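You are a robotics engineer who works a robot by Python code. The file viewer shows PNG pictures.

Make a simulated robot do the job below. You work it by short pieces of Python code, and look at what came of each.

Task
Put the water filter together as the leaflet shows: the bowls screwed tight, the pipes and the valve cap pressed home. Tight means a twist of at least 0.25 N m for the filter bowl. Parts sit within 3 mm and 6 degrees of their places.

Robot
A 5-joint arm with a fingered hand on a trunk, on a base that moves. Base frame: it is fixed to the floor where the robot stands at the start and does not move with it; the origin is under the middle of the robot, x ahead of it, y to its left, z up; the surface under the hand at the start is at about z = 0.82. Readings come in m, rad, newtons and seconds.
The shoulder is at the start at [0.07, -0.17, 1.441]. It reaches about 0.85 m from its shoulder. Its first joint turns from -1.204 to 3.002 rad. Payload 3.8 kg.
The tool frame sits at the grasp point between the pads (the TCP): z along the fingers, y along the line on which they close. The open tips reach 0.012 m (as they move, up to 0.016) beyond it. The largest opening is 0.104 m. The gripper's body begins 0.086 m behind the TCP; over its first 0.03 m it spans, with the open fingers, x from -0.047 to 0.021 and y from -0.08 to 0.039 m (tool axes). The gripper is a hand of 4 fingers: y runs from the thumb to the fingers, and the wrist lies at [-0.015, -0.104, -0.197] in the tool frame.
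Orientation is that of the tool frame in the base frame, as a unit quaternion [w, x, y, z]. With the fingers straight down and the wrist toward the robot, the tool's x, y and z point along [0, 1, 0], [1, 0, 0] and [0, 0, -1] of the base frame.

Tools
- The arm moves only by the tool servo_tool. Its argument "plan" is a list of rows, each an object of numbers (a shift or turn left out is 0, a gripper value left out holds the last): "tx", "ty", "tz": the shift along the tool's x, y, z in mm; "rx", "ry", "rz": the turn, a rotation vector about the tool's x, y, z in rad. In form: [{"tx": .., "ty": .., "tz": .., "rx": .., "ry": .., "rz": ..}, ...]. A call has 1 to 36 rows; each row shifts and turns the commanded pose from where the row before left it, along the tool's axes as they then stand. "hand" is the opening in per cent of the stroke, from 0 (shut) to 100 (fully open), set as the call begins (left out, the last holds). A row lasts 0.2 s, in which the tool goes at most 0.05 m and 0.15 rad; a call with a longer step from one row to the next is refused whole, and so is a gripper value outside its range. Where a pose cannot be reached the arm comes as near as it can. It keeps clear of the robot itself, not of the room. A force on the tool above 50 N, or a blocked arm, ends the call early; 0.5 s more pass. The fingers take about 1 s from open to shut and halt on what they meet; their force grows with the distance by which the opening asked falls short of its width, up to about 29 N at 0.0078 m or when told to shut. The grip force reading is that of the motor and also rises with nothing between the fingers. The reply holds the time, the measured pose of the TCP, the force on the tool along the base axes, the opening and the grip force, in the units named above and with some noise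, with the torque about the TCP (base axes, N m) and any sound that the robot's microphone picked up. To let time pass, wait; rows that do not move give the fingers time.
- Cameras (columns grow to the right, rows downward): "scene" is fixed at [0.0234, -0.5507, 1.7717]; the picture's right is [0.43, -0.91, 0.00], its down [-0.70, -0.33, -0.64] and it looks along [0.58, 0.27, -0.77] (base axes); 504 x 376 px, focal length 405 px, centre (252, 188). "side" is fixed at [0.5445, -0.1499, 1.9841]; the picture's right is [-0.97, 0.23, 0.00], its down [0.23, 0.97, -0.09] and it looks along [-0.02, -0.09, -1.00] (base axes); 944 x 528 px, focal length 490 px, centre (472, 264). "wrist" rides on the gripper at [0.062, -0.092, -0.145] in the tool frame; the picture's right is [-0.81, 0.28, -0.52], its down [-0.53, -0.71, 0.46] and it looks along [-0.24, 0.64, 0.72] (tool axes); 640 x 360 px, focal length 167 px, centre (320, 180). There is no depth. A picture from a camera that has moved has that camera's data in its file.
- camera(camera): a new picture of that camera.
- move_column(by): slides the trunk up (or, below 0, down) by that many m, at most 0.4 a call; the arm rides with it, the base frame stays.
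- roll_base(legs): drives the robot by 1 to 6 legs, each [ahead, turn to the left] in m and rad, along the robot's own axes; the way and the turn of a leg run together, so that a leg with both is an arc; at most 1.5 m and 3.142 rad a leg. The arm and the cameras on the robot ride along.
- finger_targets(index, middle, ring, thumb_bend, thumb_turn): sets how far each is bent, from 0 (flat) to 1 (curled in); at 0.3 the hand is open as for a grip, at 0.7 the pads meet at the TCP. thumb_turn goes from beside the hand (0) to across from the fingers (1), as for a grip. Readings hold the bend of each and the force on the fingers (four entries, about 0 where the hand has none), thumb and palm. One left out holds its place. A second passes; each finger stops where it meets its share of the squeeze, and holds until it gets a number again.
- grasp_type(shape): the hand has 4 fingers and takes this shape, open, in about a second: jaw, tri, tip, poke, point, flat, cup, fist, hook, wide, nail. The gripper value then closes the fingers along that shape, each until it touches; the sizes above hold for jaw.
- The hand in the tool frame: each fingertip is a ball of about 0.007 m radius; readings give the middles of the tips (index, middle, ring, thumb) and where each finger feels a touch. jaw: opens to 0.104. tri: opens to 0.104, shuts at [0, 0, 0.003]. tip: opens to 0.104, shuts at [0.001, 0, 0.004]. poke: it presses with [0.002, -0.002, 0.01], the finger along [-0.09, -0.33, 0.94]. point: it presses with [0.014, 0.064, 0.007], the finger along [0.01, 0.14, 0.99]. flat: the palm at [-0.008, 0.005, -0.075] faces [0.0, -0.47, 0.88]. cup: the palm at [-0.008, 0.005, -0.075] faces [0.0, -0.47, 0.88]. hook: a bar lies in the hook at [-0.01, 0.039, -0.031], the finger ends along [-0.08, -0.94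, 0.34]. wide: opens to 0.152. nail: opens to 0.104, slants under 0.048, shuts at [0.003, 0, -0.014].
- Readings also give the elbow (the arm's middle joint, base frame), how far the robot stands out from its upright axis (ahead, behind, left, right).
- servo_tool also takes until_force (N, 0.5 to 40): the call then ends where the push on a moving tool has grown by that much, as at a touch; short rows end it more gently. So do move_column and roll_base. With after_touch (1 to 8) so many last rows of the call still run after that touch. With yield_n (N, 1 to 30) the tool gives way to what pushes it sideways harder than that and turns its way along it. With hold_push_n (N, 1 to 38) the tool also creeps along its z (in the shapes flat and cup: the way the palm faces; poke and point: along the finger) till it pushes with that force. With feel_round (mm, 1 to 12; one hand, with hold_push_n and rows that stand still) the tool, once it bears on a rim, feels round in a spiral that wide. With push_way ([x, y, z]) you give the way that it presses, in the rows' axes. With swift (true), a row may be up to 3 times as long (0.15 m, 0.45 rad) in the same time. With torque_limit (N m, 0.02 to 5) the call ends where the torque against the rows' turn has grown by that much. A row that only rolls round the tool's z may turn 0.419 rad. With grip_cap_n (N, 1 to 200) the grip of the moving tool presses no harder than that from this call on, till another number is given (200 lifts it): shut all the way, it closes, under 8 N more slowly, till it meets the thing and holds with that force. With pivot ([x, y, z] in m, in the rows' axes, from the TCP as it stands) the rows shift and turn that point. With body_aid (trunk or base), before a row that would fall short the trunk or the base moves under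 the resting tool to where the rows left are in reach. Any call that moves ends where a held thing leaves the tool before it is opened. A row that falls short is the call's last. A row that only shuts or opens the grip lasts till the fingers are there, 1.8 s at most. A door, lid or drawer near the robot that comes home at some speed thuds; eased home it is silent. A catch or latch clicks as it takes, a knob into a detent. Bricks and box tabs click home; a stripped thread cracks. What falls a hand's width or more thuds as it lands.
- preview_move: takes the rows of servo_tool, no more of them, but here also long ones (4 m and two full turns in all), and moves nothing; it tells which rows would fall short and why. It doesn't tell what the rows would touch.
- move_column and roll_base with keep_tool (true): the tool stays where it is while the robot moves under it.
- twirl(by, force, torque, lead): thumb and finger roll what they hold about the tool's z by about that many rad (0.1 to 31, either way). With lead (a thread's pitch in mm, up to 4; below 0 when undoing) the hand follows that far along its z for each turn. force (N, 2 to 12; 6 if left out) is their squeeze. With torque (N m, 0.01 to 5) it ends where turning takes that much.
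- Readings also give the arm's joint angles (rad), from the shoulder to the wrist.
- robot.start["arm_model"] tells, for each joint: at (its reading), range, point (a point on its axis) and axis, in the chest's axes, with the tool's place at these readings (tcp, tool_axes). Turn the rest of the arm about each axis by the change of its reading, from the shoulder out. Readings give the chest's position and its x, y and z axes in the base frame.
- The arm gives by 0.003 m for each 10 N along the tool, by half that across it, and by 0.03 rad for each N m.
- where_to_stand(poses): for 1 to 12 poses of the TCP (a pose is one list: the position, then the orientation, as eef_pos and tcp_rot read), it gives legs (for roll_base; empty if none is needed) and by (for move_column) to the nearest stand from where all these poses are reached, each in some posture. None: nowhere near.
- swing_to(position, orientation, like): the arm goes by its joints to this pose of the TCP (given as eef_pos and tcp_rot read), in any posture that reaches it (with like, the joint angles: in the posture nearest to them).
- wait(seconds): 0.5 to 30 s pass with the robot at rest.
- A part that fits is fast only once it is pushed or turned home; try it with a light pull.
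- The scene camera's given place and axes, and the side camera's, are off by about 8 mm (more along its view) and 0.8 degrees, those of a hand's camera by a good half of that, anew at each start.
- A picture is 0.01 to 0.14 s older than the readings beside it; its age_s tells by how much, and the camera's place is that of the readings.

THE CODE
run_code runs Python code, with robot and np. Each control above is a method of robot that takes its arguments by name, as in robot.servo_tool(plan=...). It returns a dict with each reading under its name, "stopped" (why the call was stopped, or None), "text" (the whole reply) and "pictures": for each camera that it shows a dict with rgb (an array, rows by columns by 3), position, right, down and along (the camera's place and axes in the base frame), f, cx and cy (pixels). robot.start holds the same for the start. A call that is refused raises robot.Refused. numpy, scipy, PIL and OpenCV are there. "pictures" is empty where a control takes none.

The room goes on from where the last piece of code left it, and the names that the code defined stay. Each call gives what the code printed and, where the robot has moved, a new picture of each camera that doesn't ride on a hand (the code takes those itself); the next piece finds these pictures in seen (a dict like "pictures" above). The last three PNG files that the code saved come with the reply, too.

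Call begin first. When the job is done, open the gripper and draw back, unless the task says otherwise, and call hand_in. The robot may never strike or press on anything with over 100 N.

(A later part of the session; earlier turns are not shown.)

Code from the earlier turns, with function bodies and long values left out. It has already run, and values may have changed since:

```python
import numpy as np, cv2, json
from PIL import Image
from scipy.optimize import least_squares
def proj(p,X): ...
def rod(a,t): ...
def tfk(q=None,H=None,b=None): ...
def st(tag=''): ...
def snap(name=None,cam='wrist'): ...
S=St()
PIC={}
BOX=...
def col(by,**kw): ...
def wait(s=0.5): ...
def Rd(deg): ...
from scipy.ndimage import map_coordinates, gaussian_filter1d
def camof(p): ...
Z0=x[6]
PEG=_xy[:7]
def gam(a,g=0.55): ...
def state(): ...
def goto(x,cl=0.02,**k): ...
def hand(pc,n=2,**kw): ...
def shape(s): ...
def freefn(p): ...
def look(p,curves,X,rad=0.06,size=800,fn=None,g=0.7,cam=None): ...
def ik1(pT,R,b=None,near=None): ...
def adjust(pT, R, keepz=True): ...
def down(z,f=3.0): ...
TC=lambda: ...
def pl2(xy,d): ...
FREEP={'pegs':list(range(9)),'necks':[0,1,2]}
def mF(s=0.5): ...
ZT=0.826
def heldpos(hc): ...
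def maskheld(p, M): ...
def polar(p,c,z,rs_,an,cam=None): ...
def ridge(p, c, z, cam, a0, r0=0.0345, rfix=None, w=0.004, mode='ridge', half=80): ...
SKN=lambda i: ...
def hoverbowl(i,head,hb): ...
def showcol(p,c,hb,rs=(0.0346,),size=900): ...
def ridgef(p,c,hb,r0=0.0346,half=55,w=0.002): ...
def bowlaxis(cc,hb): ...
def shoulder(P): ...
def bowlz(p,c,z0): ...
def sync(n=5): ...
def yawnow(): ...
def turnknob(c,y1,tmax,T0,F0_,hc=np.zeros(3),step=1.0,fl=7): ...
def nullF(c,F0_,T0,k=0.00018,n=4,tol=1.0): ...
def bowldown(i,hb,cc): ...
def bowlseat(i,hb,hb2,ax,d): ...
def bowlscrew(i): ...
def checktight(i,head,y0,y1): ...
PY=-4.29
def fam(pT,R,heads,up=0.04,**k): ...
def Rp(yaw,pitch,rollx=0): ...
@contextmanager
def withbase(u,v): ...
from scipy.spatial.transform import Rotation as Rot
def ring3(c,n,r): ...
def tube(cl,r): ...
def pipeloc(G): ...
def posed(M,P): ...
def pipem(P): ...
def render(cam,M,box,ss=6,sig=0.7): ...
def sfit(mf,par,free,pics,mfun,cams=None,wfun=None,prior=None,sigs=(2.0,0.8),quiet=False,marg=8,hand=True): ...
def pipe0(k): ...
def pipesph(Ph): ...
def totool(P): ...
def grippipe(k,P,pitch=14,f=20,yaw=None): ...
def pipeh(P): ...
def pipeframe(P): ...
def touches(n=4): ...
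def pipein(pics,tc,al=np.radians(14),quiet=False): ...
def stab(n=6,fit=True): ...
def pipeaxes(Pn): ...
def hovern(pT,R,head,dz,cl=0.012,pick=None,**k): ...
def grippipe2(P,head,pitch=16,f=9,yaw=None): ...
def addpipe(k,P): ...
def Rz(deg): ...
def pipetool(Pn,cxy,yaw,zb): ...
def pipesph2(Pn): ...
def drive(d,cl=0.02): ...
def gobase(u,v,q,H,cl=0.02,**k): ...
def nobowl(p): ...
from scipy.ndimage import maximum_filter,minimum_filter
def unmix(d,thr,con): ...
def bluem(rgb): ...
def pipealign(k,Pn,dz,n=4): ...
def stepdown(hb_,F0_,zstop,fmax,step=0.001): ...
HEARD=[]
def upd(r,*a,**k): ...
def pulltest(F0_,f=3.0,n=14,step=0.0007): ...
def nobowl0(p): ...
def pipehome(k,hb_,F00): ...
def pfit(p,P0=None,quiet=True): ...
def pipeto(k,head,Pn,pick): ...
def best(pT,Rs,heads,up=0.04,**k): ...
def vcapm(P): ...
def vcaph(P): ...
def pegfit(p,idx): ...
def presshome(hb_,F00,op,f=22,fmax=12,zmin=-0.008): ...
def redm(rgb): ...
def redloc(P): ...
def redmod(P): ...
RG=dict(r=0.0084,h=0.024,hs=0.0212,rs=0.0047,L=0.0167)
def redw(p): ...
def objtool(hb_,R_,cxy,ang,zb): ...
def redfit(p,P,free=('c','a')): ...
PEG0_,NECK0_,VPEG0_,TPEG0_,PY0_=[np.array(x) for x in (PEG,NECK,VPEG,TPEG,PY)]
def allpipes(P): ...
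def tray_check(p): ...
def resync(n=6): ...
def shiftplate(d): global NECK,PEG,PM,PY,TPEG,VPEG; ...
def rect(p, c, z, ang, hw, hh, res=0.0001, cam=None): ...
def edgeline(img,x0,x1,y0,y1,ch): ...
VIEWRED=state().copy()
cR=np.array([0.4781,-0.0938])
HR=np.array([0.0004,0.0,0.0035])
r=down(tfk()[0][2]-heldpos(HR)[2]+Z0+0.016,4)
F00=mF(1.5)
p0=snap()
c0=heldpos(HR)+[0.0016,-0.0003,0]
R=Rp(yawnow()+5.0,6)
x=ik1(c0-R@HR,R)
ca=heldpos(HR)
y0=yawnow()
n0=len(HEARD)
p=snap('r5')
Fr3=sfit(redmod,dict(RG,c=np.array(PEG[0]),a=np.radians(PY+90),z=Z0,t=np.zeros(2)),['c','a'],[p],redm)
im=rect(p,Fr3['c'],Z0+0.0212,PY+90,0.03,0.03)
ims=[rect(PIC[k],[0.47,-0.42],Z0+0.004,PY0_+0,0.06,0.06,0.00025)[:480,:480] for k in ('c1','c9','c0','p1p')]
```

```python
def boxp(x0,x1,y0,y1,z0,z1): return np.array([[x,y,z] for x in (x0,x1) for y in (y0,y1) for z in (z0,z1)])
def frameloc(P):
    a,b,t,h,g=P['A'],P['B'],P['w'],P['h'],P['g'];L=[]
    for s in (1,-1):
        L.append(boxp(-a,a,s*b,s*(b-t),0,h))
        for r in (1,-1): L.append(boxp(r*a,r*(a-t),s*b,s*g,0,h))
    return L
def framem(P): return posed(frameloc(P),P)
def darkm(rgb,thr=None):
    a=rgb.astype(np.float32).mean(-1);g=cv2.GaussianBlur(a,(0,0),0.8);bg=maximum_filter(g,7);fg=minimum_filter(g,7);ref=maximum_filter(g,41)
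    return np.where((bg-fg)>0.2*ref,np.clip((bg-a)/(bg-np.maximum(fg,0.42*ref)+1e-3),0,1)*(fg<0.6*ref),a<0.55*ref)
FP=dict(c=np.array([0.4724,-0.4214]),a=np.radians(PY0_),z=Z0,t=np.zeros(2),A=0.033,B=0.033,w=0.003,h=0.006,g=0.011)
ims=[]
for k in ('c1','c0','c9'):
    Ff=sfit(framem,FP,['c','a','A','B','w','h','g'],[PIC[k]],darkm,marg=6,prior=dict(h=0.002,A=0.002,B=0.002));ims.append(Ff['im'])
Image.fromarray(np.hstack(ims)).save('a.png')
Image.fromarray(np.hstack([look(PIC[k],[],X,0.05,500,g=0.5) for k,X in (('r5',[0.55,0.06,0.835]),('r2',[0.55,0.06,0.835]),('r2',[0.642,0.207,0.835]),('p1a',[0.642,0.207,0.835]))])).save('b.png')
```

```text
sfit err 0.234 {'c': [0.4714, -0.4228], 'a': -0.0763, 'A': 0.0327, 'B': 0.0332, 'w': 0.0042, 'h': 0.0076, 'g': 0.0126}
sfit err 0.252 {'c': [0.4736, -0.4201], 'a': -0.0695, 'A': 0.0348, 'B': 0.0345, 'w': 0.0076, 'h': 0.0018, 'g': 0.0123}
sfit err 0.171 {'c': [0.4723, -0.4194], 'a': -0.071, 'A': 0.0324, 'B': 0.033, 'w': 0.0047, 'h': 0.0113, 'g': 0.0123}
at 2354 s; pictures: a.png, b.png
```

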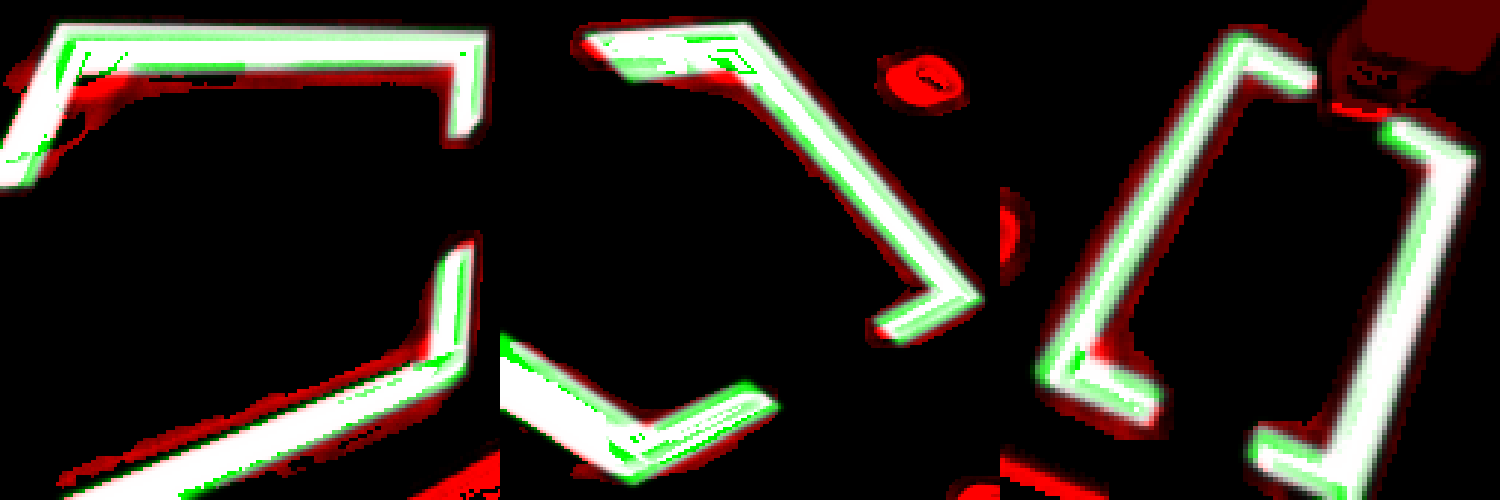

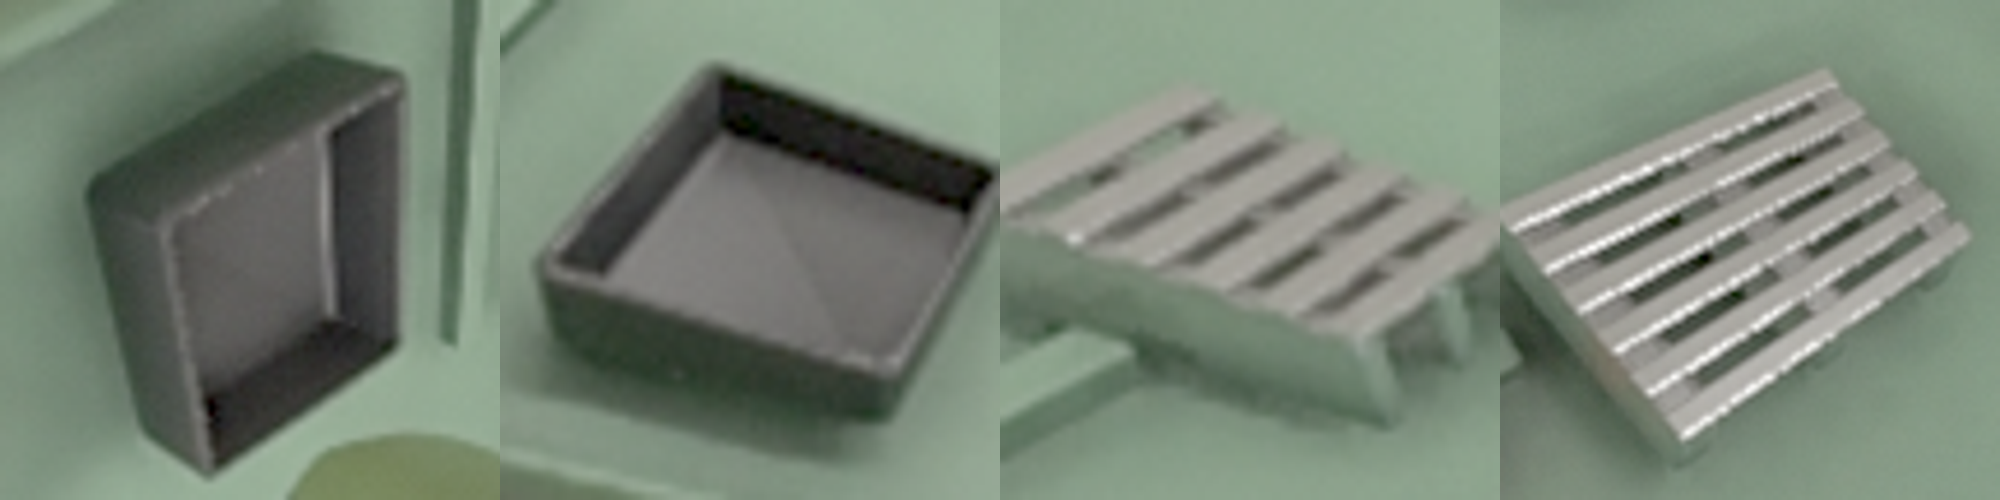

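```python
def boxm(P): return posed([boxp(-P['A'],P['A'],-P['B'],P['B'],0,P['h'])],P)
def linefit(mf,par,free,pics,cams=None,ws=(3,2,1.2),pre=None,prior=None,quiet=False,thr=3):
    # mf(P)-> list of (X0,X1,sign): straight edges; sign>0: brighter on the left of X0->X1 as seen in the picture, 0: any
    keys=list(free);x0=np.concatenate([np.atleast_1d(par[k]) for k in keys]).astype(float);x=x0.copy()
    pw=np.concatenate([np.ones(np.size(par[k]))/(prior or {}).get(k,1e3) for k in keys])
    def unp(x):
        o=dict(par);i=0
        for k in keys:
            m=np.size(par[k]);o[k]=x[i:i+m] if np.ndim(par[k]) else x[i];i+=m
        return o
    C=[camof(p) for p in pics] if cams is None else cams
    ims=[(pre or (lambda a:a.mean(-1)))(p['rgb'].astype(float)) for p in pics]
    for w in ws:
        ob=[]
        for i,p in enumerate(pics):
            fr=freefn(p) if 'q' in p else None
            for j,(A_,B_,sg) in enumerate(mf(unp(x),C[i])):
                if sg is None: continue
                a,b=proj(C[i],[A_,B_]);Ln=np.linalg.norm(b-a)
                if Ln<5 or min((np.array([A_,B_])-C[i]['position'])@C[i]['along'])<0.02: continue
                t=np.linspace(0.12,0.88,int(np.clip(Ln/2.5,3,20)));P_=a+t[:,None]*(b-a);n=np.array([(b-a)[1],-(b-a)[0]])/Ln
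                s=np.arange(-w-0.5,w+0.51,0.1);Q=P_[:,None]+s[None,:,None]*n;h_,w_=ims[i].shape
                ok=(P_[:,0]>3)&(P_[:,0]<w_-4)&(P_[:,1]>3)&(P_[:,1]<h_-4)
                if fr is not None: ok&=np.array(fr(P_))>1.5 if np.asarray(fr(P_)).dtype!=bool else np.array(fr(P_))
                g=map_coordinates(ims[i],[Q[...,1],Q[...,0]],order=3,mode='nearest');d=gaussian_filter1d(g,3,axis=1,order=1,mode='nearest')*10;d=np.abs(d) if sg==0 else d*sg
                k=d[:,5:-5].argmax(1)+5;ok&=(k>5)&(k<len(s)-6)&(d[np.arange(len(k)),k]>thr)
                if ok.sum()>1: ob.append((i,j,(P_+s[k][:,None]*n)[ok]))
        def f(x):
            o=unp(x);E=[mf(o,c_) for c_ in C];R_=[]
            for i,j,Q in ob:
                a,b=proj(C[i],[E[i][j][0],E[i][j][1]]);n=np.array([(b-a)[1],-(b-a)[0]])/np.linalg.norm(b-a);R_.append((Q-a)@n)
            return np.concatenate(R_+[(x-x0)*pw*0.4])
        s_=least_squares(f,x,loss='cauchy',f_scale=0.3,x_scale=1e-3,max_nfev=30);x=s_.x
    o=unp(x);o['n']=len(s_.fun)-len(x);o['med']=np.median(np.abs(s_.fun[:-len(x)]));o['ob']=ob
    if not quiet: print('linefit n',o['n'],'med %.2f'%o['med'],{k:np.round(o[k],4).tolist() for k in keys})
    return o
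def boxedges(x0,x1,y0,y1,z0,z1,P,cam,sign=1,only=None):
    # silhouette edges of a box; sign=1: the box is darker than its background
    V=posed([boxp(x0,x1,y0,y1,z0,z1)],P)[0];cen=V.mean(0);ax=[V[4]-V[0],V[2]-V[0],V[1]-V[0]];L=[]
    vis=lambda k,s:(cam['position']-(cen+s*ax[k]/2))@(s*ax[k])>0
    for k in range(3):
        i,j=[m for m in range(3) if m!=k]
        for s in (1,-1):
            for r in (1,-1):
                m=cen+s*ax[i]/2+r*ax[j]/2;A_,B_=m-ax[k]/2,m+ax[k]/2
                if vis(i,s)!=vis(j,r) and (only is None or only(k,s,r)):
                    a,b,c_=proj(cam,[A_,B_,cen]);n=np.array([(b-a)[1],-(b-a)[0]]);L.append((A_,B_,sign*(1 if n@(a-c_)>0 else -1)))
                else: L.append((A_,B_,None))
    return L
def frameE(P,cam):
    a,b,t,h,g=P['A'],P['B'],P['w'],P['h'],P['g'];L=[]
    for s in (1,-1):
        L+=boxedges(-a,a,s*b,s*(b-t),0,h,P,cam,only=lambda k,s_,r:k==0)
        for r in (1,-1): L+=boxedges(r*a,r*(a-t),s*(b-t),s*g,0,h,P,cam,only=lambda k,s_,r:k==1)
    return L
FP.update(A=0.0327,B=0.0327,h=0.007,w=0.003,g=0.012)
for k in ('c1','c0','c9','p1p'):
    linefit(frameE,FP,['c','a','A','B','w','h'],[PIC[k]],prior=dict(h=0.002))
Ff=linefit(frameE,FP,['c','a','A','B','w','h'],[PIC[k] for k in('c1','c0','c9','p1p')])
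boxE=lambda P,cam:boxedges(-P['A'],P['A'],-P['B'],P['B'],0,P['h'],P,cam)
DT=dict(c=np.array([0.5515,0.059]),a=0.0,z=ZT,t=np.zeros(2),A=0.0285,B=0.0285,h=0.018)
for k in ('r5','r4','r2'): Fd=linefit(boxE,DT,['c','a','A','B','h'],[PIC[k]],ws=(5,3,2,1.2))
Fd=linefit(boxE,Fd,['c','a','A','B','h'],[PIC[k] for k in('r5','r2')],ws=(3,2,1.2))
Image.fromarray(np.hstack([look(PIC['c1'],framem(Ff),[*Ff['c'],Z0],0.06,600),look(PIC['r5'],boxm(Fd),[*Fd['c'],0.835],0.05,600),look(PIC['r2'],boxm(Fd),[*Fd['c'],0.835],0.06,600)])).save('a.png')
```

```text
linefit n 117 med 0.11 {'c': [0.4717, -0.4219], 'a': -0.077, 'A': 0.0329, 'B': 0.0329, 'w': 0.0031, 'h': 0.0069}
linefit n 53 med 0.06 {'c': [0.4586, -0.468], 'a': -0.0727, 'A': 0.0438, 'B': 0.0808, 'w': 0.003, 'h': 0.007}
linefit n 119 med 0.09 {'c': [0.4721, -0.4222], 'a': -0.0743, 'A': 0.0331, 'B': 0.0332, 'w': 0.0032, 'h': 0.006}
linefit n 83 med 0.10 {'c': [0.472, -0.4204], 'a': -0.072, 'A': 0.0332, 'B': 0.033, 'w': 0.0037, 'h': 0.0053}
linefit n 323 med 0.22 {'c': [0.4718, -0.4219], 'a': -0.0758, 'A': 0.033, 'B': 0.033, 'w': 0.0031, 'h': 0.0066}
linefit n 74 med 0.10 {'c': [0.5524, 0.057], 'a': -0.0165, 'A': 0.028, 'B': 0.0272, 'h': 0.0228}
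linefit n 73 med 0.10 {'c': [0.5515, 0.0583], 'a': -0.0137, 'A': 0.0279, 'B': 0.0273, 'h': 0.0233}
linefit n 30 med 0.10 {'c': [0.5358, 0.081], 'a': -0.0358, 'A': 0.0541, 'B': 0.0532, 'h': 0.011}
linefit n 98 med 0.20 {'c': [0.5319, 0.0808], 'a': -0.0231, 'A': 0.0506, 'B': 0.0535, 'h': 0.0211}
at 2354 s; pictures: a.png
```

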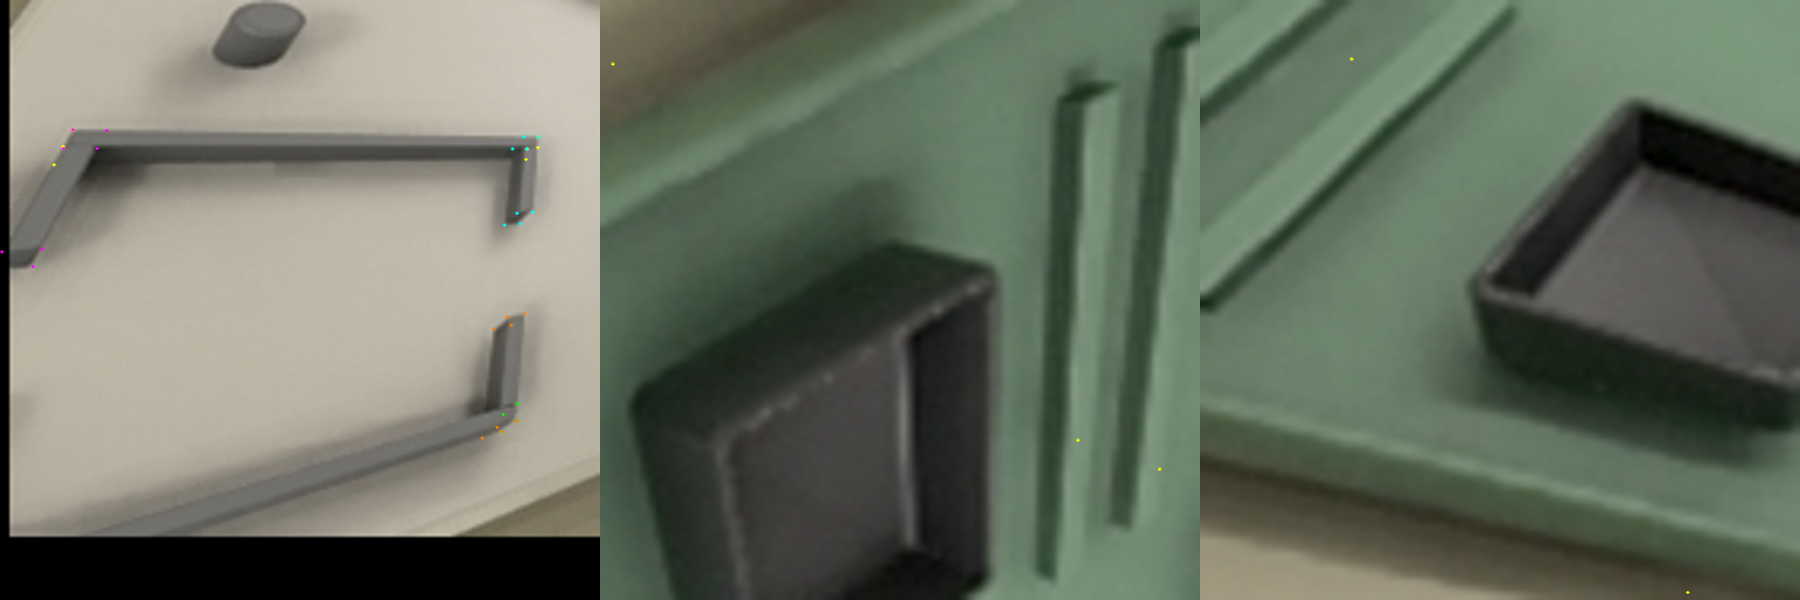

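```python
Fd=linefit(boxE,dict(DT,h=0.023),['c','a','A','B','h'],[PIC['r5'],PIC['r4']],ws=(3,2,1.2))
FRC=pl2(Ff['c'],np.array([0.0003,-0.0042,-0.002]));print(FRC)
def grid_(im,step=40):
    im=im.copy();im[::step,:,0]=255;im[:,::step,0]=255;return im
ims=[grid_(gam(rect(PIC['r5'],[0.54,0.058],0.844,0,0.06,0.06,0.00025)[:480,:480])) if False else grid_(rect(PIC['r5'],[0.54,0.058],z,0,0.06,0.06,0.00025)[:480,:480]) for z in (0.844,0.849)]
ims+=[grid_(rect(PIC['p1a'],[0.642,0.207],z,0,0.06,0.06,0.00025)[:480,:480]) for z in (0.848,)]+[grid_(rect(PIC['r5'],[0.642,0.207],0.848,0,0.06,0.06,0.00025)[:480,:480])]
Image.fromarray((255*(np.hstack(ims)/255.)**0.6).astype(np.uint8)).save('a.png')
```

```text
linefit n 142 med 0.29 {'c': [0.5525, 0.0586], 'a': -0.021, 'A': 0.0285, 'B': 0.0279, 'h': 0.0221}
[ 0.4717 -0.426 ]
at 2354 s; pictures: a.png
```

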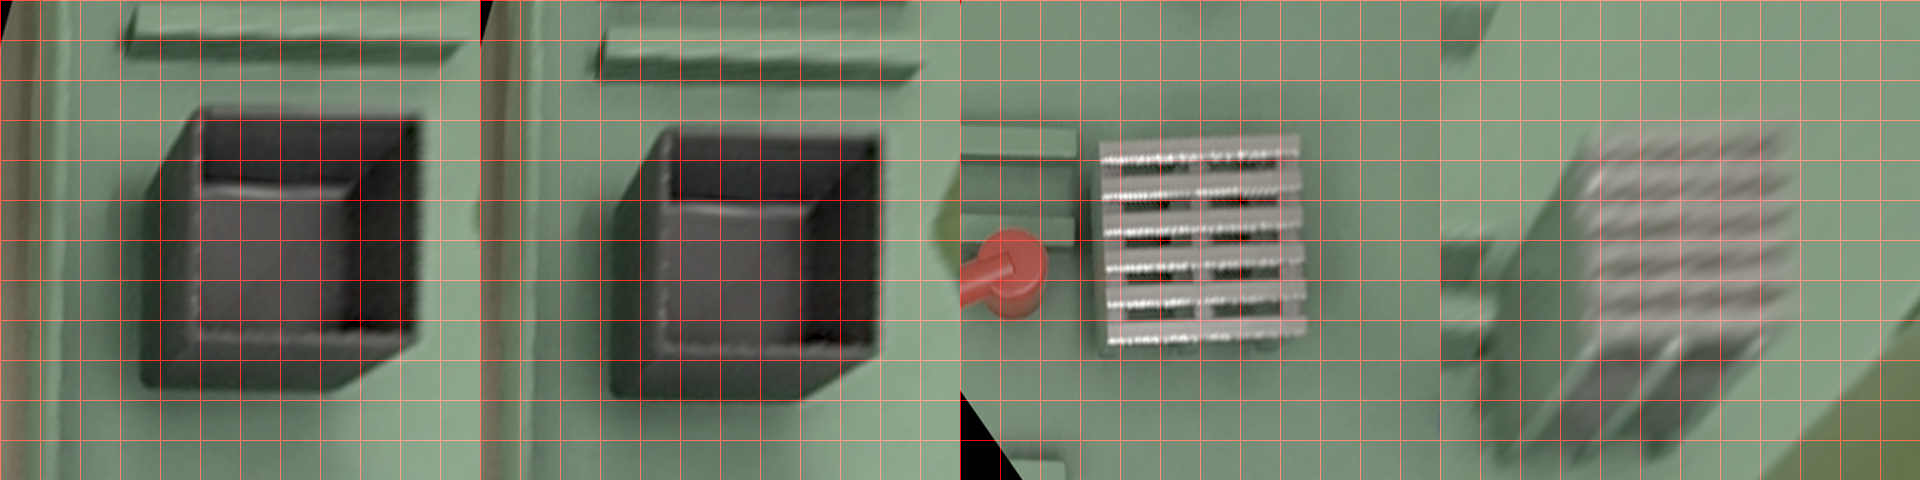

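```python
BOX['rimF']=([0.485,-0.04,0.8],[0.501,0.38,0.844]);FREEP['pegs']=[8]
BOX['frameL']=([FRC[0]-0.035,FRC[1]+0.027,0.8],[FRC[0]+0.037,FRC[1]+0.036,Z0+0.007]);BOX['frameR']=([FRC[0]-0.037,FRC[1]-0.036,0.8],[FRC[0]+0.035,FRC[1]-0.027,Z0+0.007])
print('pick');fam([*Fd['c'],ZT+0.0205],Rd(-1.2),range(10,70,4),op=0.066,sh='tri',skip=('dtray',))
print('place');fam([*FRC,Z0+0.0205],Rd(PY),range(-16,40,4),op=0.066,sh='tri')
print('grid pick');fam([0.642,0.207,ZT+0.026],Rd(92.5),range(40,90,4),op=0.062,sh='tri',skip=('grid',))
```

```text
pick
   head 34 [ 0.23  0.37  1.89 -1.58  0.63  1.23] jm 0.43 0.0038 rimF
   head 38 [ 0.09  0.43  1.75 -1.35  0.75  1.3 ] jm 0.65 0.0038 rimF
   head 42 [ 0.01  0.47  1.65 -1.2   0.86  1.35] jm 0.81 0.0038 rimF
   head 46 [-0.06  0.52  1.56 -1.08  0.97  1.39] jm 0.92 0.0039 rimF
   head 50 [-0.12  0.56  1.48 -0.99  1.07  1.41] jm 0.96 0.004 rimF
   head 54 [-0.18  0.6   1.42 -0.92  1.17  1.43] jm 0.98 0.0041 rimF
place
   head -8 [-0.88  2.45  1.59  0.04  2.4   1.14] jm 0.11 0.0096 plate
   head -4 [-0.93  2.33  1.6  -0.03  2.33  1.18] jm 0.22 0.0097 plate
   head 0 [-0.96  2.2   1.59 -0.07  2.26  1.21] jm 0.19 0.0097 plate
   head 4 [-0.98  2.07  1.57 -0.1   2.19  1.24] jm 0.17 0.0097 plate
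   head 8 [-0.99  1.95  1.55 -0.12  2.12  1.26] jm 0.16 0.0097 plate
   head 12 [-0.99  1.82  1.52 -0.12  2.05  1.29] jm 0.16 0.0097 plate
   head 16 [-0.98  1.69  1.47 -0.12  1.98  1.31] jm 0.17 0.0097 plate
   head 20 [-0.97  1.57  1.42 -0.1   1.91  1.33] jm 0.18 0.0097 plate
   head 24 [-0.95  1.44  1.35 -0.07  1.84  1.35] jm 0.20 0.0097 plate
   head 28 [-0.92  1.32  1.26 -0.03  1.78  1.38] jm 0.23 0.0097 plate
   head 32 [-0.88  1.21  1.16  0.02  1.71  1.4 ] jm 0.27 0.0097 plate
   head 36 [-0.83  1.1   1.03  0.09  1.66  1.42] jm 0.32 0.0097 plate
grid pick
   head 56 [-0.59  2.4   0.69  1.44  1.95  0.8 ] jm 0.16 0.0157 floor
   head 56 [-0.75  2.19  1.17  0.85  1.71  1.04] jm 0.37 0.0157 floor
   head 60 [-0.63  2.39  0.39  1.67  1.98  0.75] jm 0.18 0.0157 floor
   head 60 [-0.82  2.06  1.19  0.76  1.62  1.1 ] jm 0.33 0.0157 floor
   head 64 [-0.87  1.94  1.16  0.72  1.55  1.15] jm 0.28 0.0157 floor
   head 68 [-0.9   1.83  1.13  0.71  1.49  1.19] jm 0.25 0.0157 floor
   head 72 [-0.92  1.73  1.08  0.71  1.44  1.21] jm 0.23 0.0157 floor
   head 76 [-0.94  1.63  1.02  0.72  1.4   1.24] jm 0.22 0.0157 floor
   head 80 [-0.94  1.53  0.95  0.75  1.36  1.26] jm 0.21 0.0157 floor
   head 84 [-0.94  1.44  0.87  0.79  1.32  1.27] jm 0.21 0.0157 floor
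   head 88 [-0.94  1.36  0.78  0.84  1.29  1.29] jm 0.22 0.0157 floor
at 2354 s; pictures: none, as the robot has not moved
```

```python
col(0.06);shape('tri');hand(66,3)
R=Rd(-1.2);print(hovern(np.r_[Fd['c'],ZT+0.0205],R,44,0.04,0.012));wait();st();p=snap('da')
Fd2=linefit(boxE,Fd,['c','a','A','B','h'],[p],ws=(3,2,1.2),prior=dict(h=0.001,A=0.001,B=0.001))
def edgeshow(p,E,X,rad,size=700,cam=None,g=0.6):
    return look(p,[np.linspace(a,b,12) for a,b,s in E if s is not None],X,rad,size,g=g,cam=cam)
Image.fromarray(edgeshow(p,boxE(Fd2,camof(p)),[*Fd2['c'],0.84],0.06,900)).save('a.png')
```

```text
True
 t=2372 T [0.5526 0.0588 0.8864] read [0.5527 0.0592 0.8874] yaw -1.3 tilt 0.0 q [-0.0234  0.4954  1.5987 -1.1396  0.9121] H 1.4085 F [0.2, -0.5, 0.1] open 0.0682 grip 0.0 stop None ['mean force: [0.23, -0.17, 0.32]']
linefit n 50 med 0.10 {'c': [0.5527, 0.0603], 'a': -0.0268, 'A': 0.0284, 'B': 0.0272, 'h': 0.0221}
at 2372 s; pictures: scene, side, a.png
```

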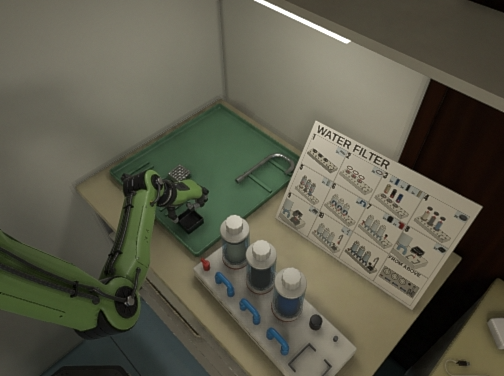

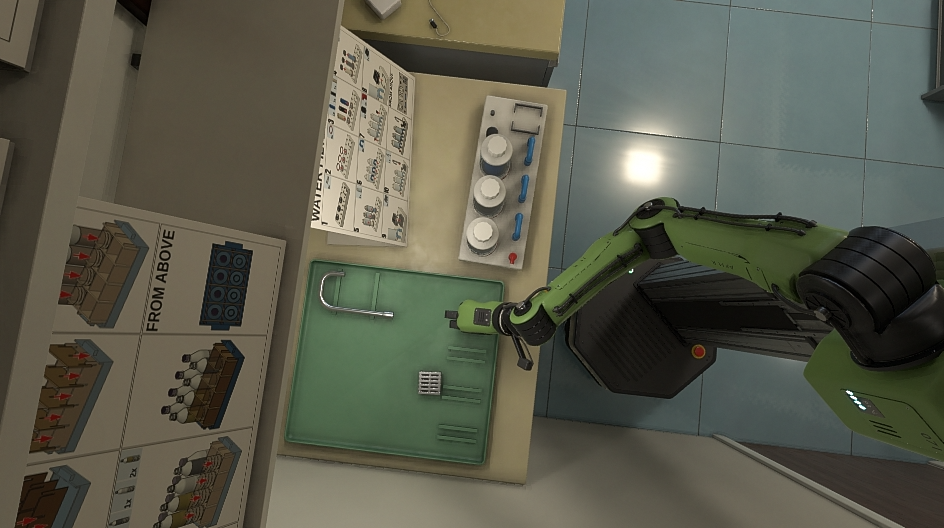

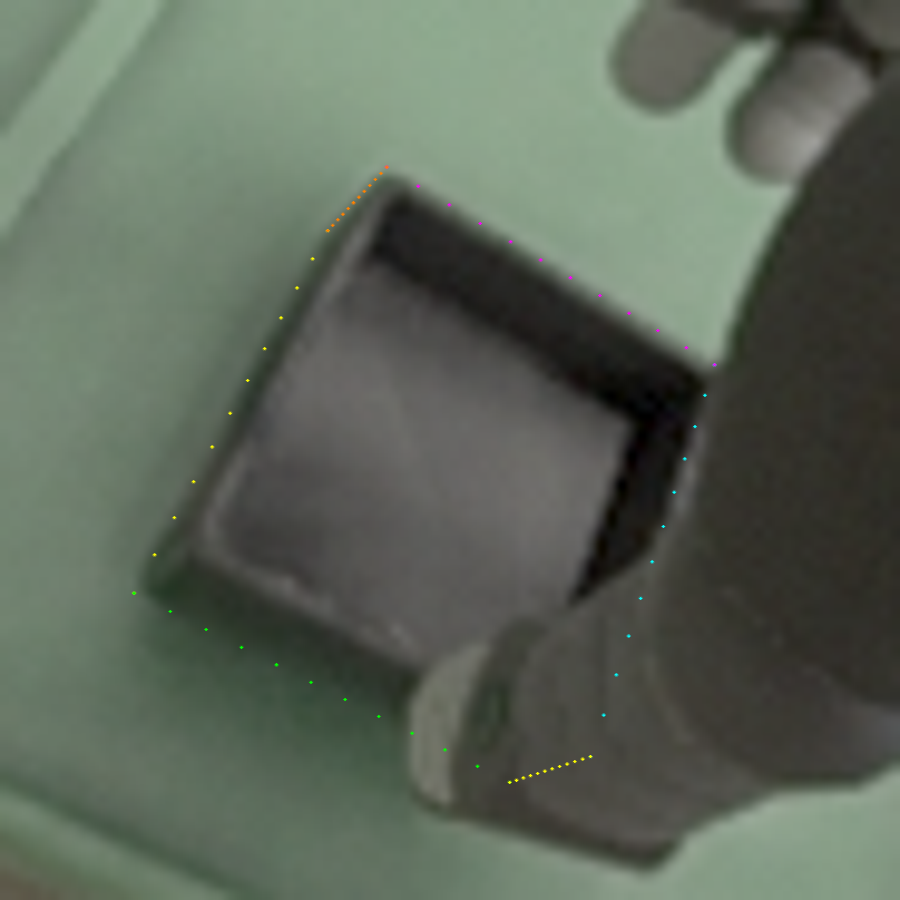

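```python
Fd2=linefit(boxE,dict(Fd2,A=0.0281,B=0.0279,h=0.0222),['c','a'],[p],ws=(2,1.2))
R=Rd(np.degrees(Fd2['a']));HD=np.array([0.0,0.0,0.0035]);adjust(np.r_[Fd2['c'],tfk()[0][2]],R)
r=down(ZT+0.0195,4);assert not r['stopped'];print(mF());Dh0=totool(Fd2)
hand(0,8,grip_cap_n=4);wait(0.6);hand(0,3,grip_cap_n=8);wait();st();S.op=0.058;del BOX['dtray']
col(0.01);wait();col(0.03);wait();st();tc=touches();print(tc)
p=snap('dh');Dh=linefit(boxE,Dh0,['c','a'],[p],cams=[TC()],ws=(3,2,1.2));print(Dh0['c'],Dh0['z'])
Image.fromarray(edgeshow(p,boxE(Dh,TC()),[0,0,0.008],0.05,800,cam=TC())).save('a.png')
```

```text
linefit n 51 med 0.15 {'c': [0.5528, 0.0596], 'a': -0.0256}
[-0.0792 -0.2687 -0.08  ]
 t=2381 T [0.5531 0.0596 0.8455] read [0.5533 0.0605 0.8456] yaw -1.5 tilt 0.0 q [-0.0207  0.4968  1.6078 -1.1524  0.914 ] H 1.3642 F [1.1, 0.2, 0.1] open 0.0529 grip 7.9 stop None ['mean force: [-0.23, 0.24, -0.2]', 'touch: [[0.0079, 0.0277, 0.0044], [-0.0083, 0.028, 0.0038], -, [-0.0007, -0.03, 0.0025]]']
 t=2384 T [0.5531 0.0596 0.8854] read [0.5521 0.0594 0.8849] yaw -1.5 tilt 0.0 q [-0.0212  0.4969  1.608  -1.1522  0.9142] H 1.4042 F [0.1, 0.7, -0.8] open 0.053 grip 7.8 stop None ['mean force: [-0.25, -0.07, 0.18]', 'touch: [[0.0086, 0.0276, 0.0033], [-0.0087, 0.0283, 0.0041], -, [0.0, -0.0296, 0.0031]]']
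[array([0.009 , 0.0279, 0.004 ]), array([-0.0087,  0.0282,  0.0038]), None, array([-0.0001, -0.0299,  0.003 ])]
linefit n 29 med 0.11 {'c': [-0.0011, -0.0006], 'a': 0.0258}
[ 0.     -0.0003] 0.019521933924019574
at 2388 s; pictures: scene, side, a.png
```

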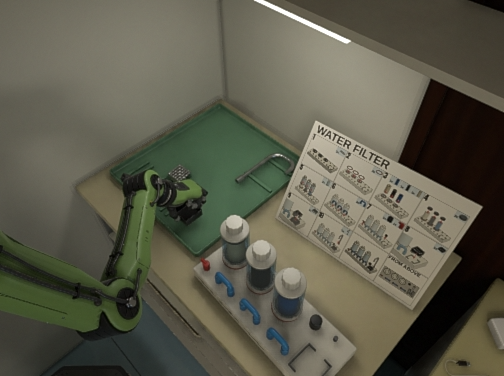

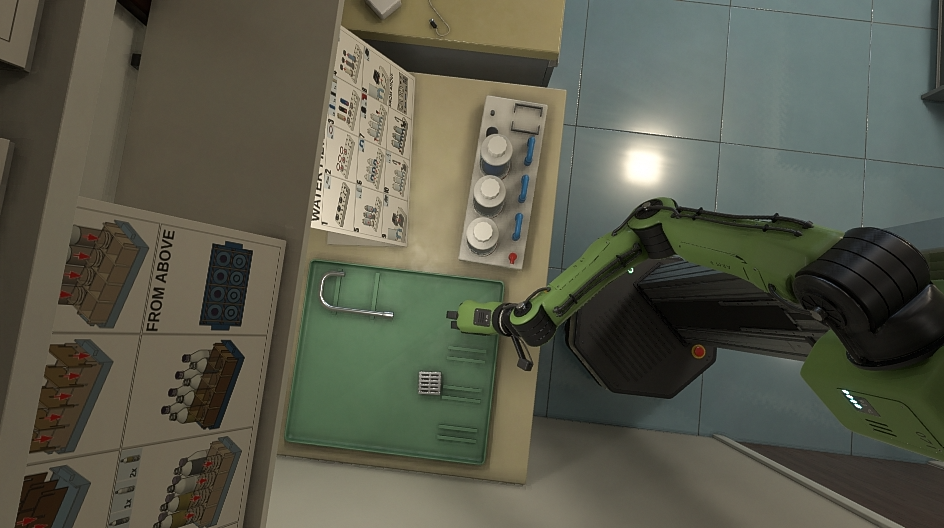

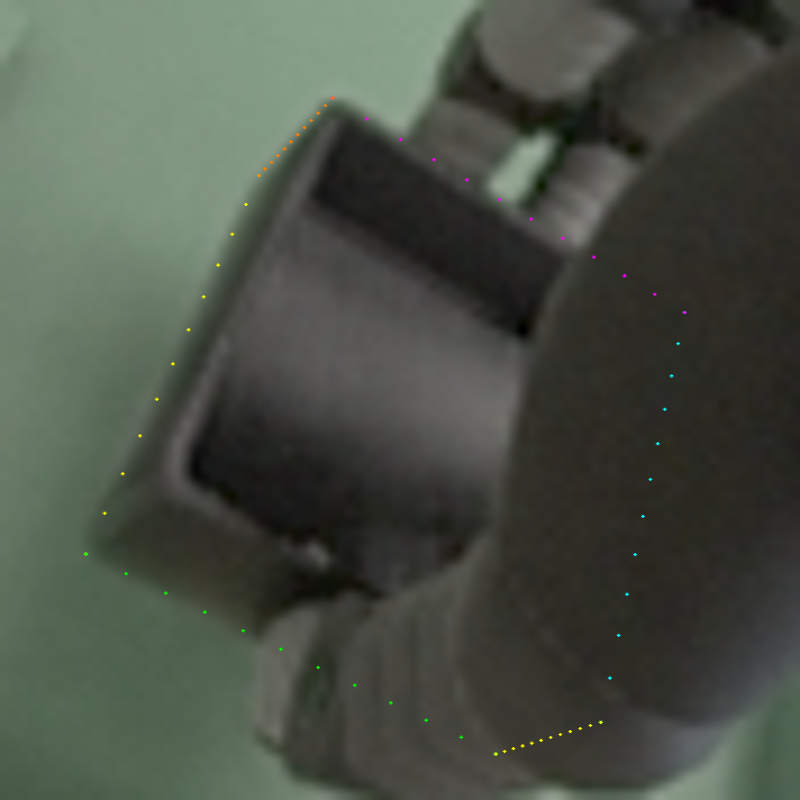

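```python
def frameof(P):
    R_=P.get('R0',np.eye(3))@Rot.from_euler('z',P['a']).as_matrix()@Rot.from_rotvec([*P.get('t',(0,0)),0]).as_matrix();return np.r_[P['c'],P['z']],R_
def boxsph(P,r=0.005):
    hb_,R_=frameof(P);A,B=P['A']-r*0.6,P['B']-r*0.6
    return np.array([[*(hb_+R_@[x*A,y*B,z]),r] for x in (-1,-0.5,0,0.5,1) for y in (-1,-0.5,0,0.5,1) if max(abs(x),abs(y))==1 for z in (r,P['h']-r)])
Dh0.update(A=0.0284,B=0.0284);Dh=linefit(boxE,Dh0,['c','a'],[p],cams=[TC()],ws=(3,2,1.2));S.held=boxsph(Dh)
col(0.07);hb_,R_=frameof(Dh);pT,R=objtool(hb_,R_,FRC,PY,Z0+0.0065)
print(hovern(pT,R,20,0.035,0.012,pick=lambda x:x[1]));wait();st()
FR=dict(FP,c=FRC,a=np.radians(PY),A=0.033,B=0.033,w=0.0031,h=0.0066)
for it in range(3):
    wait();p=snap('df');Dh=linefit(boxE,Dh,['c','a'],[p],cams=[TC()],ws=(2,1.2),thr=6,prior=dict(c=0.001,a=0.02));hb_,R_=frameof(Dh)
    pm=maskheld(p,boxm(Dh));Fq=linefit(frameE,FR,['c','a'],[pm],ws=(3,2,1.2),thr=6,prior=dict(c=0.003,a=0.01))
    pT,R=objtool(hb_,R_,Fq['c'],np.degrees(Fq['a']),Z0+0.0065+0.03);e=Fq['c']-heldpos(hb_)[:2];er=np.degrees(Rot.from_matrix(R@tfk()[1].T).as_rotvec());print(e,er)
    if np.linalg.norm(e)<0.0005 and np.abs(er).max()<0.6: break
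    adjust(pT,R)
Image.fromarray(np.hstack([edgeshow(p,frameE(Fq,camof(p)),[*FRC,Z0+0.02],0.07,800),edgeshow(p,boxE(Dh,TC()),[0,0,0.008],0.06,800,cam=TC())])).save('a.png')
```

```text
linefit n 29 med 0.11 {'c': [-0.0016, -0.0003], 'a': 0.021}
True
 t=2405 T [ 0.4723 -0.4247  0.9215] read [ 0.4715 -0.4247  0.9209] yaw -5.7 tilt 0.0 q [-0.9771  1.5858  1.4329 -0.1234  1.9486] H 1.3690 F [0.6, 0.6, 0.0] open 0.0526 grip 7.9 stop None ['mean force: [0.08, 0.1, -0.31]', 'touch: [[0.0094, 0.0285, 0.0037], [-0.0091, 0.0283, 0.0042], -, [-0.0002, -0.0304, 0.0026]]']
linefit n 29 med 0.14 {'c': [-0.0014, -0.0008], 'a': 0.016}
linefit n 52 med 0.09 {'c': [0.4728, -0.4256], 'a': -0.0747}
[0.0015 0.0005] [ 0.0348 -0.0278  0.4628]
linefit n 29 med 0.12 {'c': [-0.0014, -0.0009], 'a': 0.0128}
linefit n 48 med 0.07 {'c': [0.4723, -0.4248], 'a': -0.0762}
[-0.0003  0.0009] [ 0.0332 -0.0409  0.1079]
linefit n 29 med 0.20 {'c': [-0.0018, -0.0009], 'a': 0.0182}
linefit n 50 med 0.10 {'c': [0.4724, -0.4257], 'a': -0.0754}
[-0.0001 -0.0005] [ 0.0545 -0.0247 -0.2238]
at 2409 s; pictures: scene, side, a.png
```

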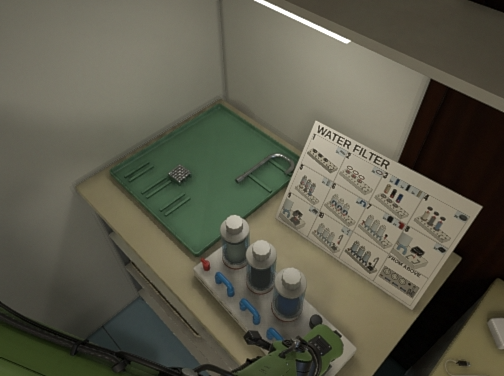

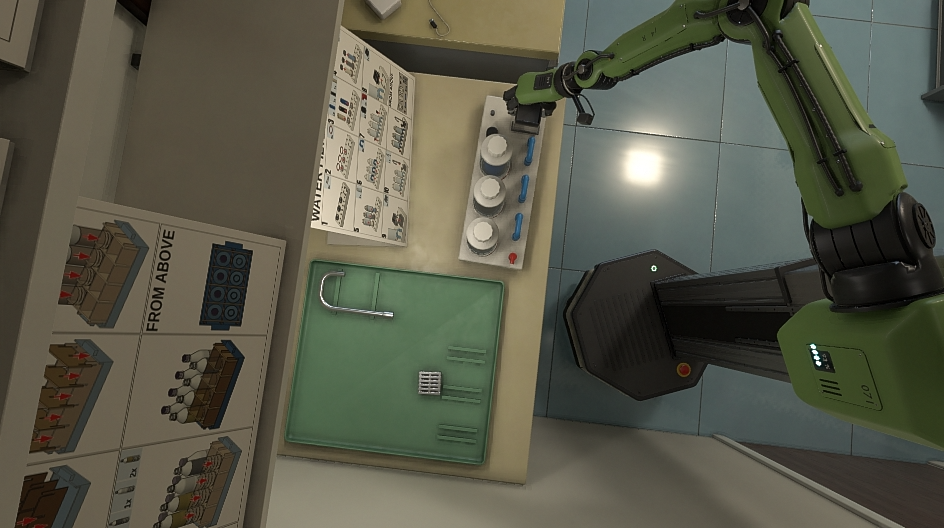

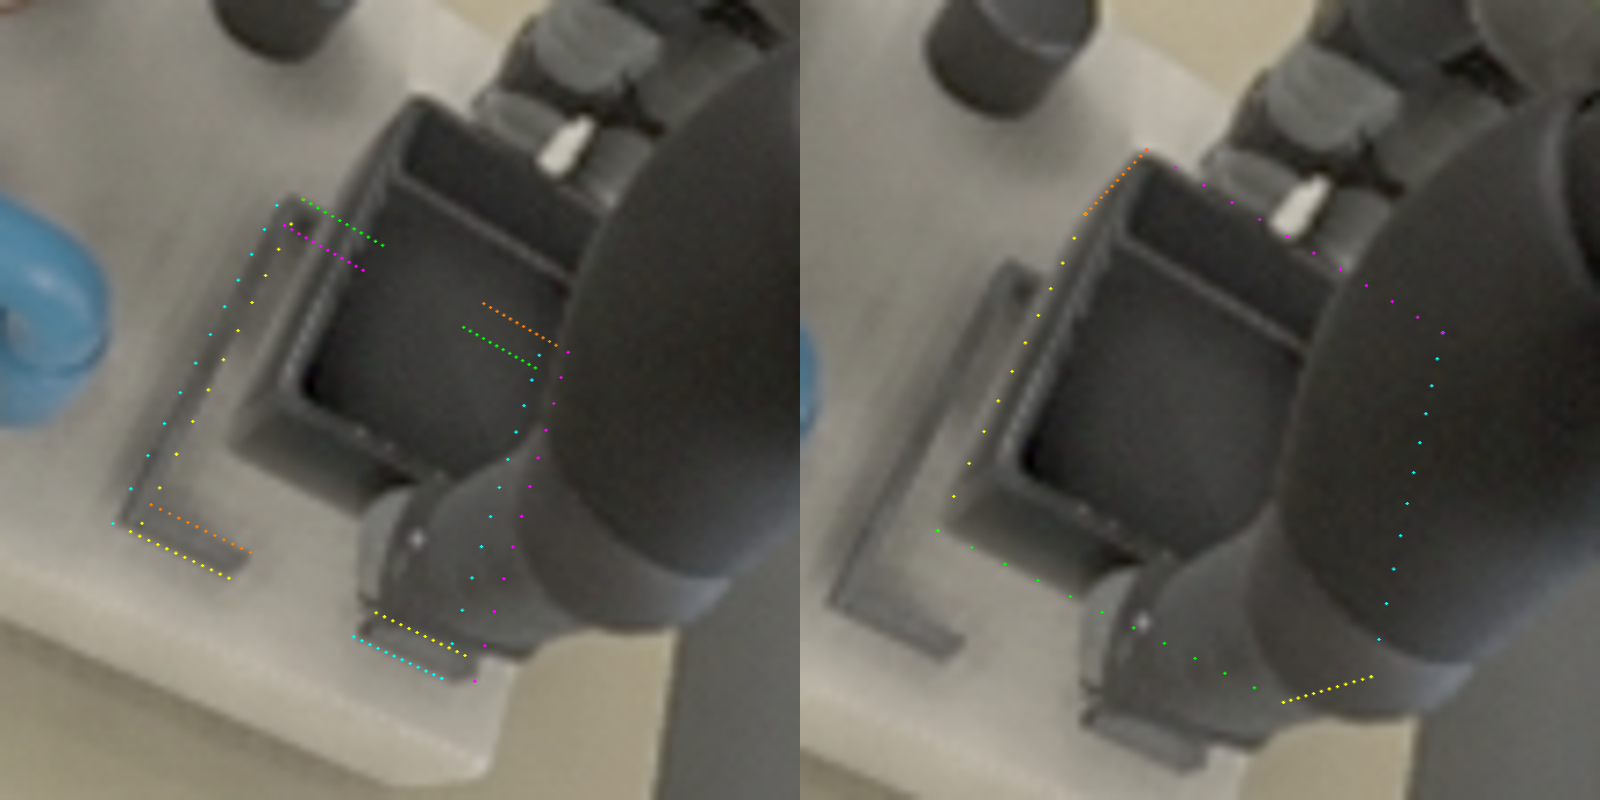

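```python
r=down(tfk()[0][2]-heldpos(hb_)[2]+Z0+0.009,4);assert not r['stopped'];F00=mF(1.0)
F_=stepdown(hb_,F00,-0.003,3,0.0008);p=snap('dd')
Image.fromarray(look(p,[],[*FRC,Z0+0.01],0.06,800)).save('a.png')
```

```text
8.2:[0.1, -0.0, 0.0]
7.3:[0.1, 0.6, 0.4]
6.5:[0.3, 0.1, 0.5]
5.7:[0.0, -0.2, 1.3]
4.9:[1.1, -0.7, 2.0]
4.1:[0.9, -0.4, 2.0]
3.4:[0.2, -0.3, 2.3]
2.6:[-0.0, -0.8, 2.3]
1.9:[-0.1, -0.1, 4.4]
at 2422 s; pictures: scene, side, a.png
```

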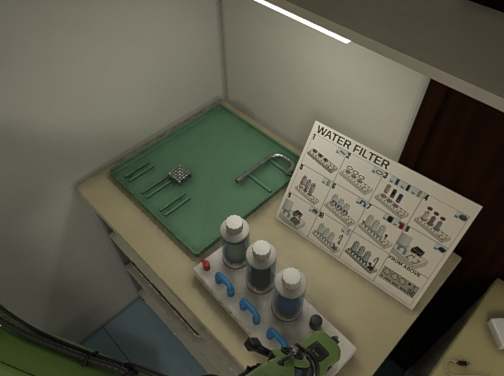

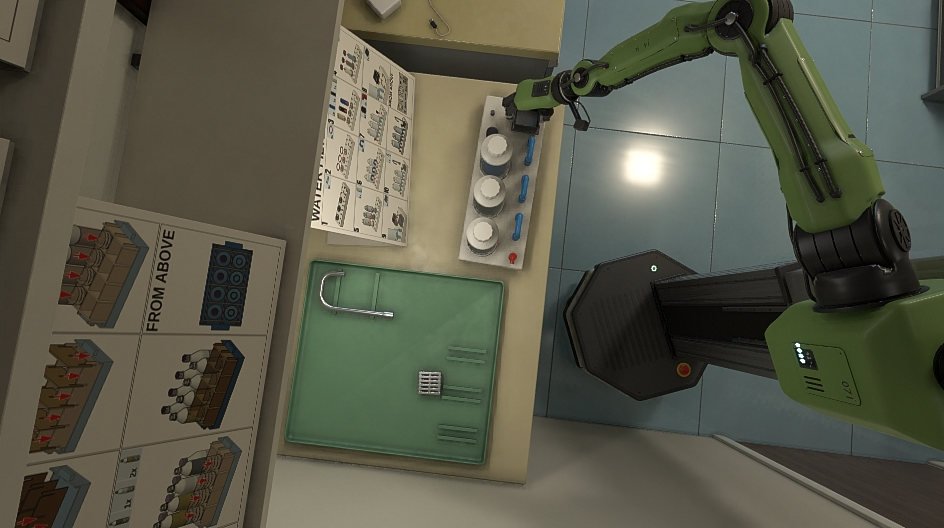

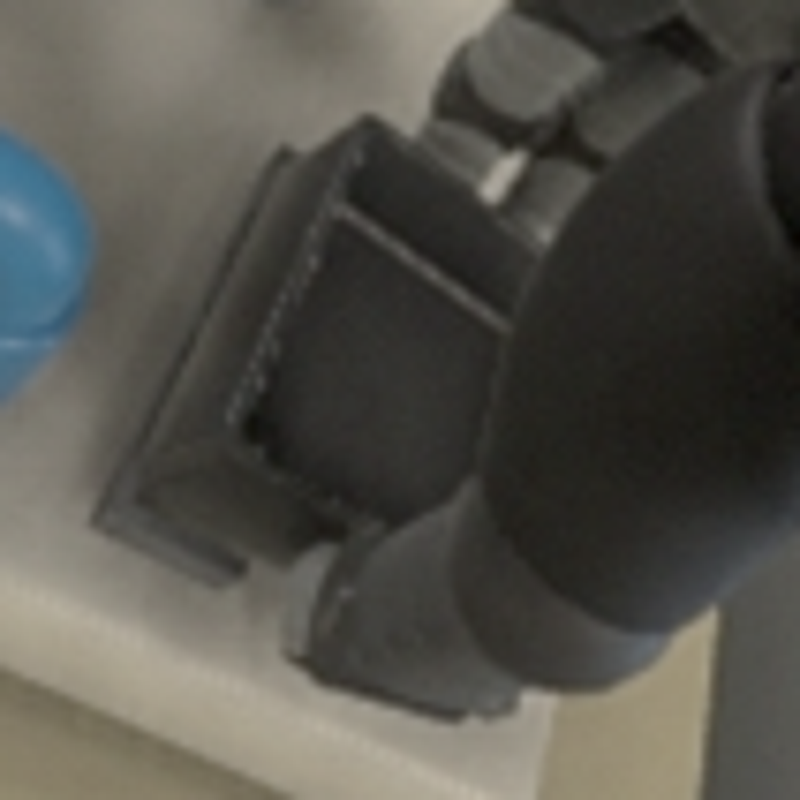

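```python
col(0.02);wait();p=snap('de');print(S.r['touch'])
def dtE(P,cam):
    # outer outline plus the bright top rim on the near sides
    return boxE(P,cam)
def rotin(P,ang):
    # turn the held thing about the pinch line
    hb_,R_=frameof(P);Ry=rod(np.array([0,1.,0]),ang);o=dict(P);X=Ry@(hb_-HD)+HD;o.update(c=X[:2],z=X[2],R0=Ry@R_,a=0.0,t=np.zeros(2));return o
def dheld(P): return rotin(dict(Dh0,c=P['c'],a=P['a'],B=P['B']),P['al'])
Dq=linefit(lambda P,cam:boxE(dheld(P),cam),dict(c=Dh['c'],a=Dh['a'],al=-0.1,B=0.0284),['c','a','al'],[p],cams=[TC()],ws=(3,2,1.2),thr=5,prior=dict(c=0.002,a=0.02))
Image.fromarray(np.hstack([edgeshow(PIC['df'],[],[0,0,0.008],0.05,800,cam=TC()),edgeshow(p,boxE(dheld(Dq),TC()),[0,0,0.008],0.05,800,cam=TC())])).save('a.png')
```

```text
[[0.0091, 0.0279, 0.0046], [-0.0093, 0.0284, 0.0042], None, [-0.0004, -0.0303, 0.0027]]
linefit n 29 med 0.10 {'c': [-0.0017, -0.0007], 'a': -0.0007, 'al': -0.0242}
at 2423 s; pictures: scene, side, a.png
```

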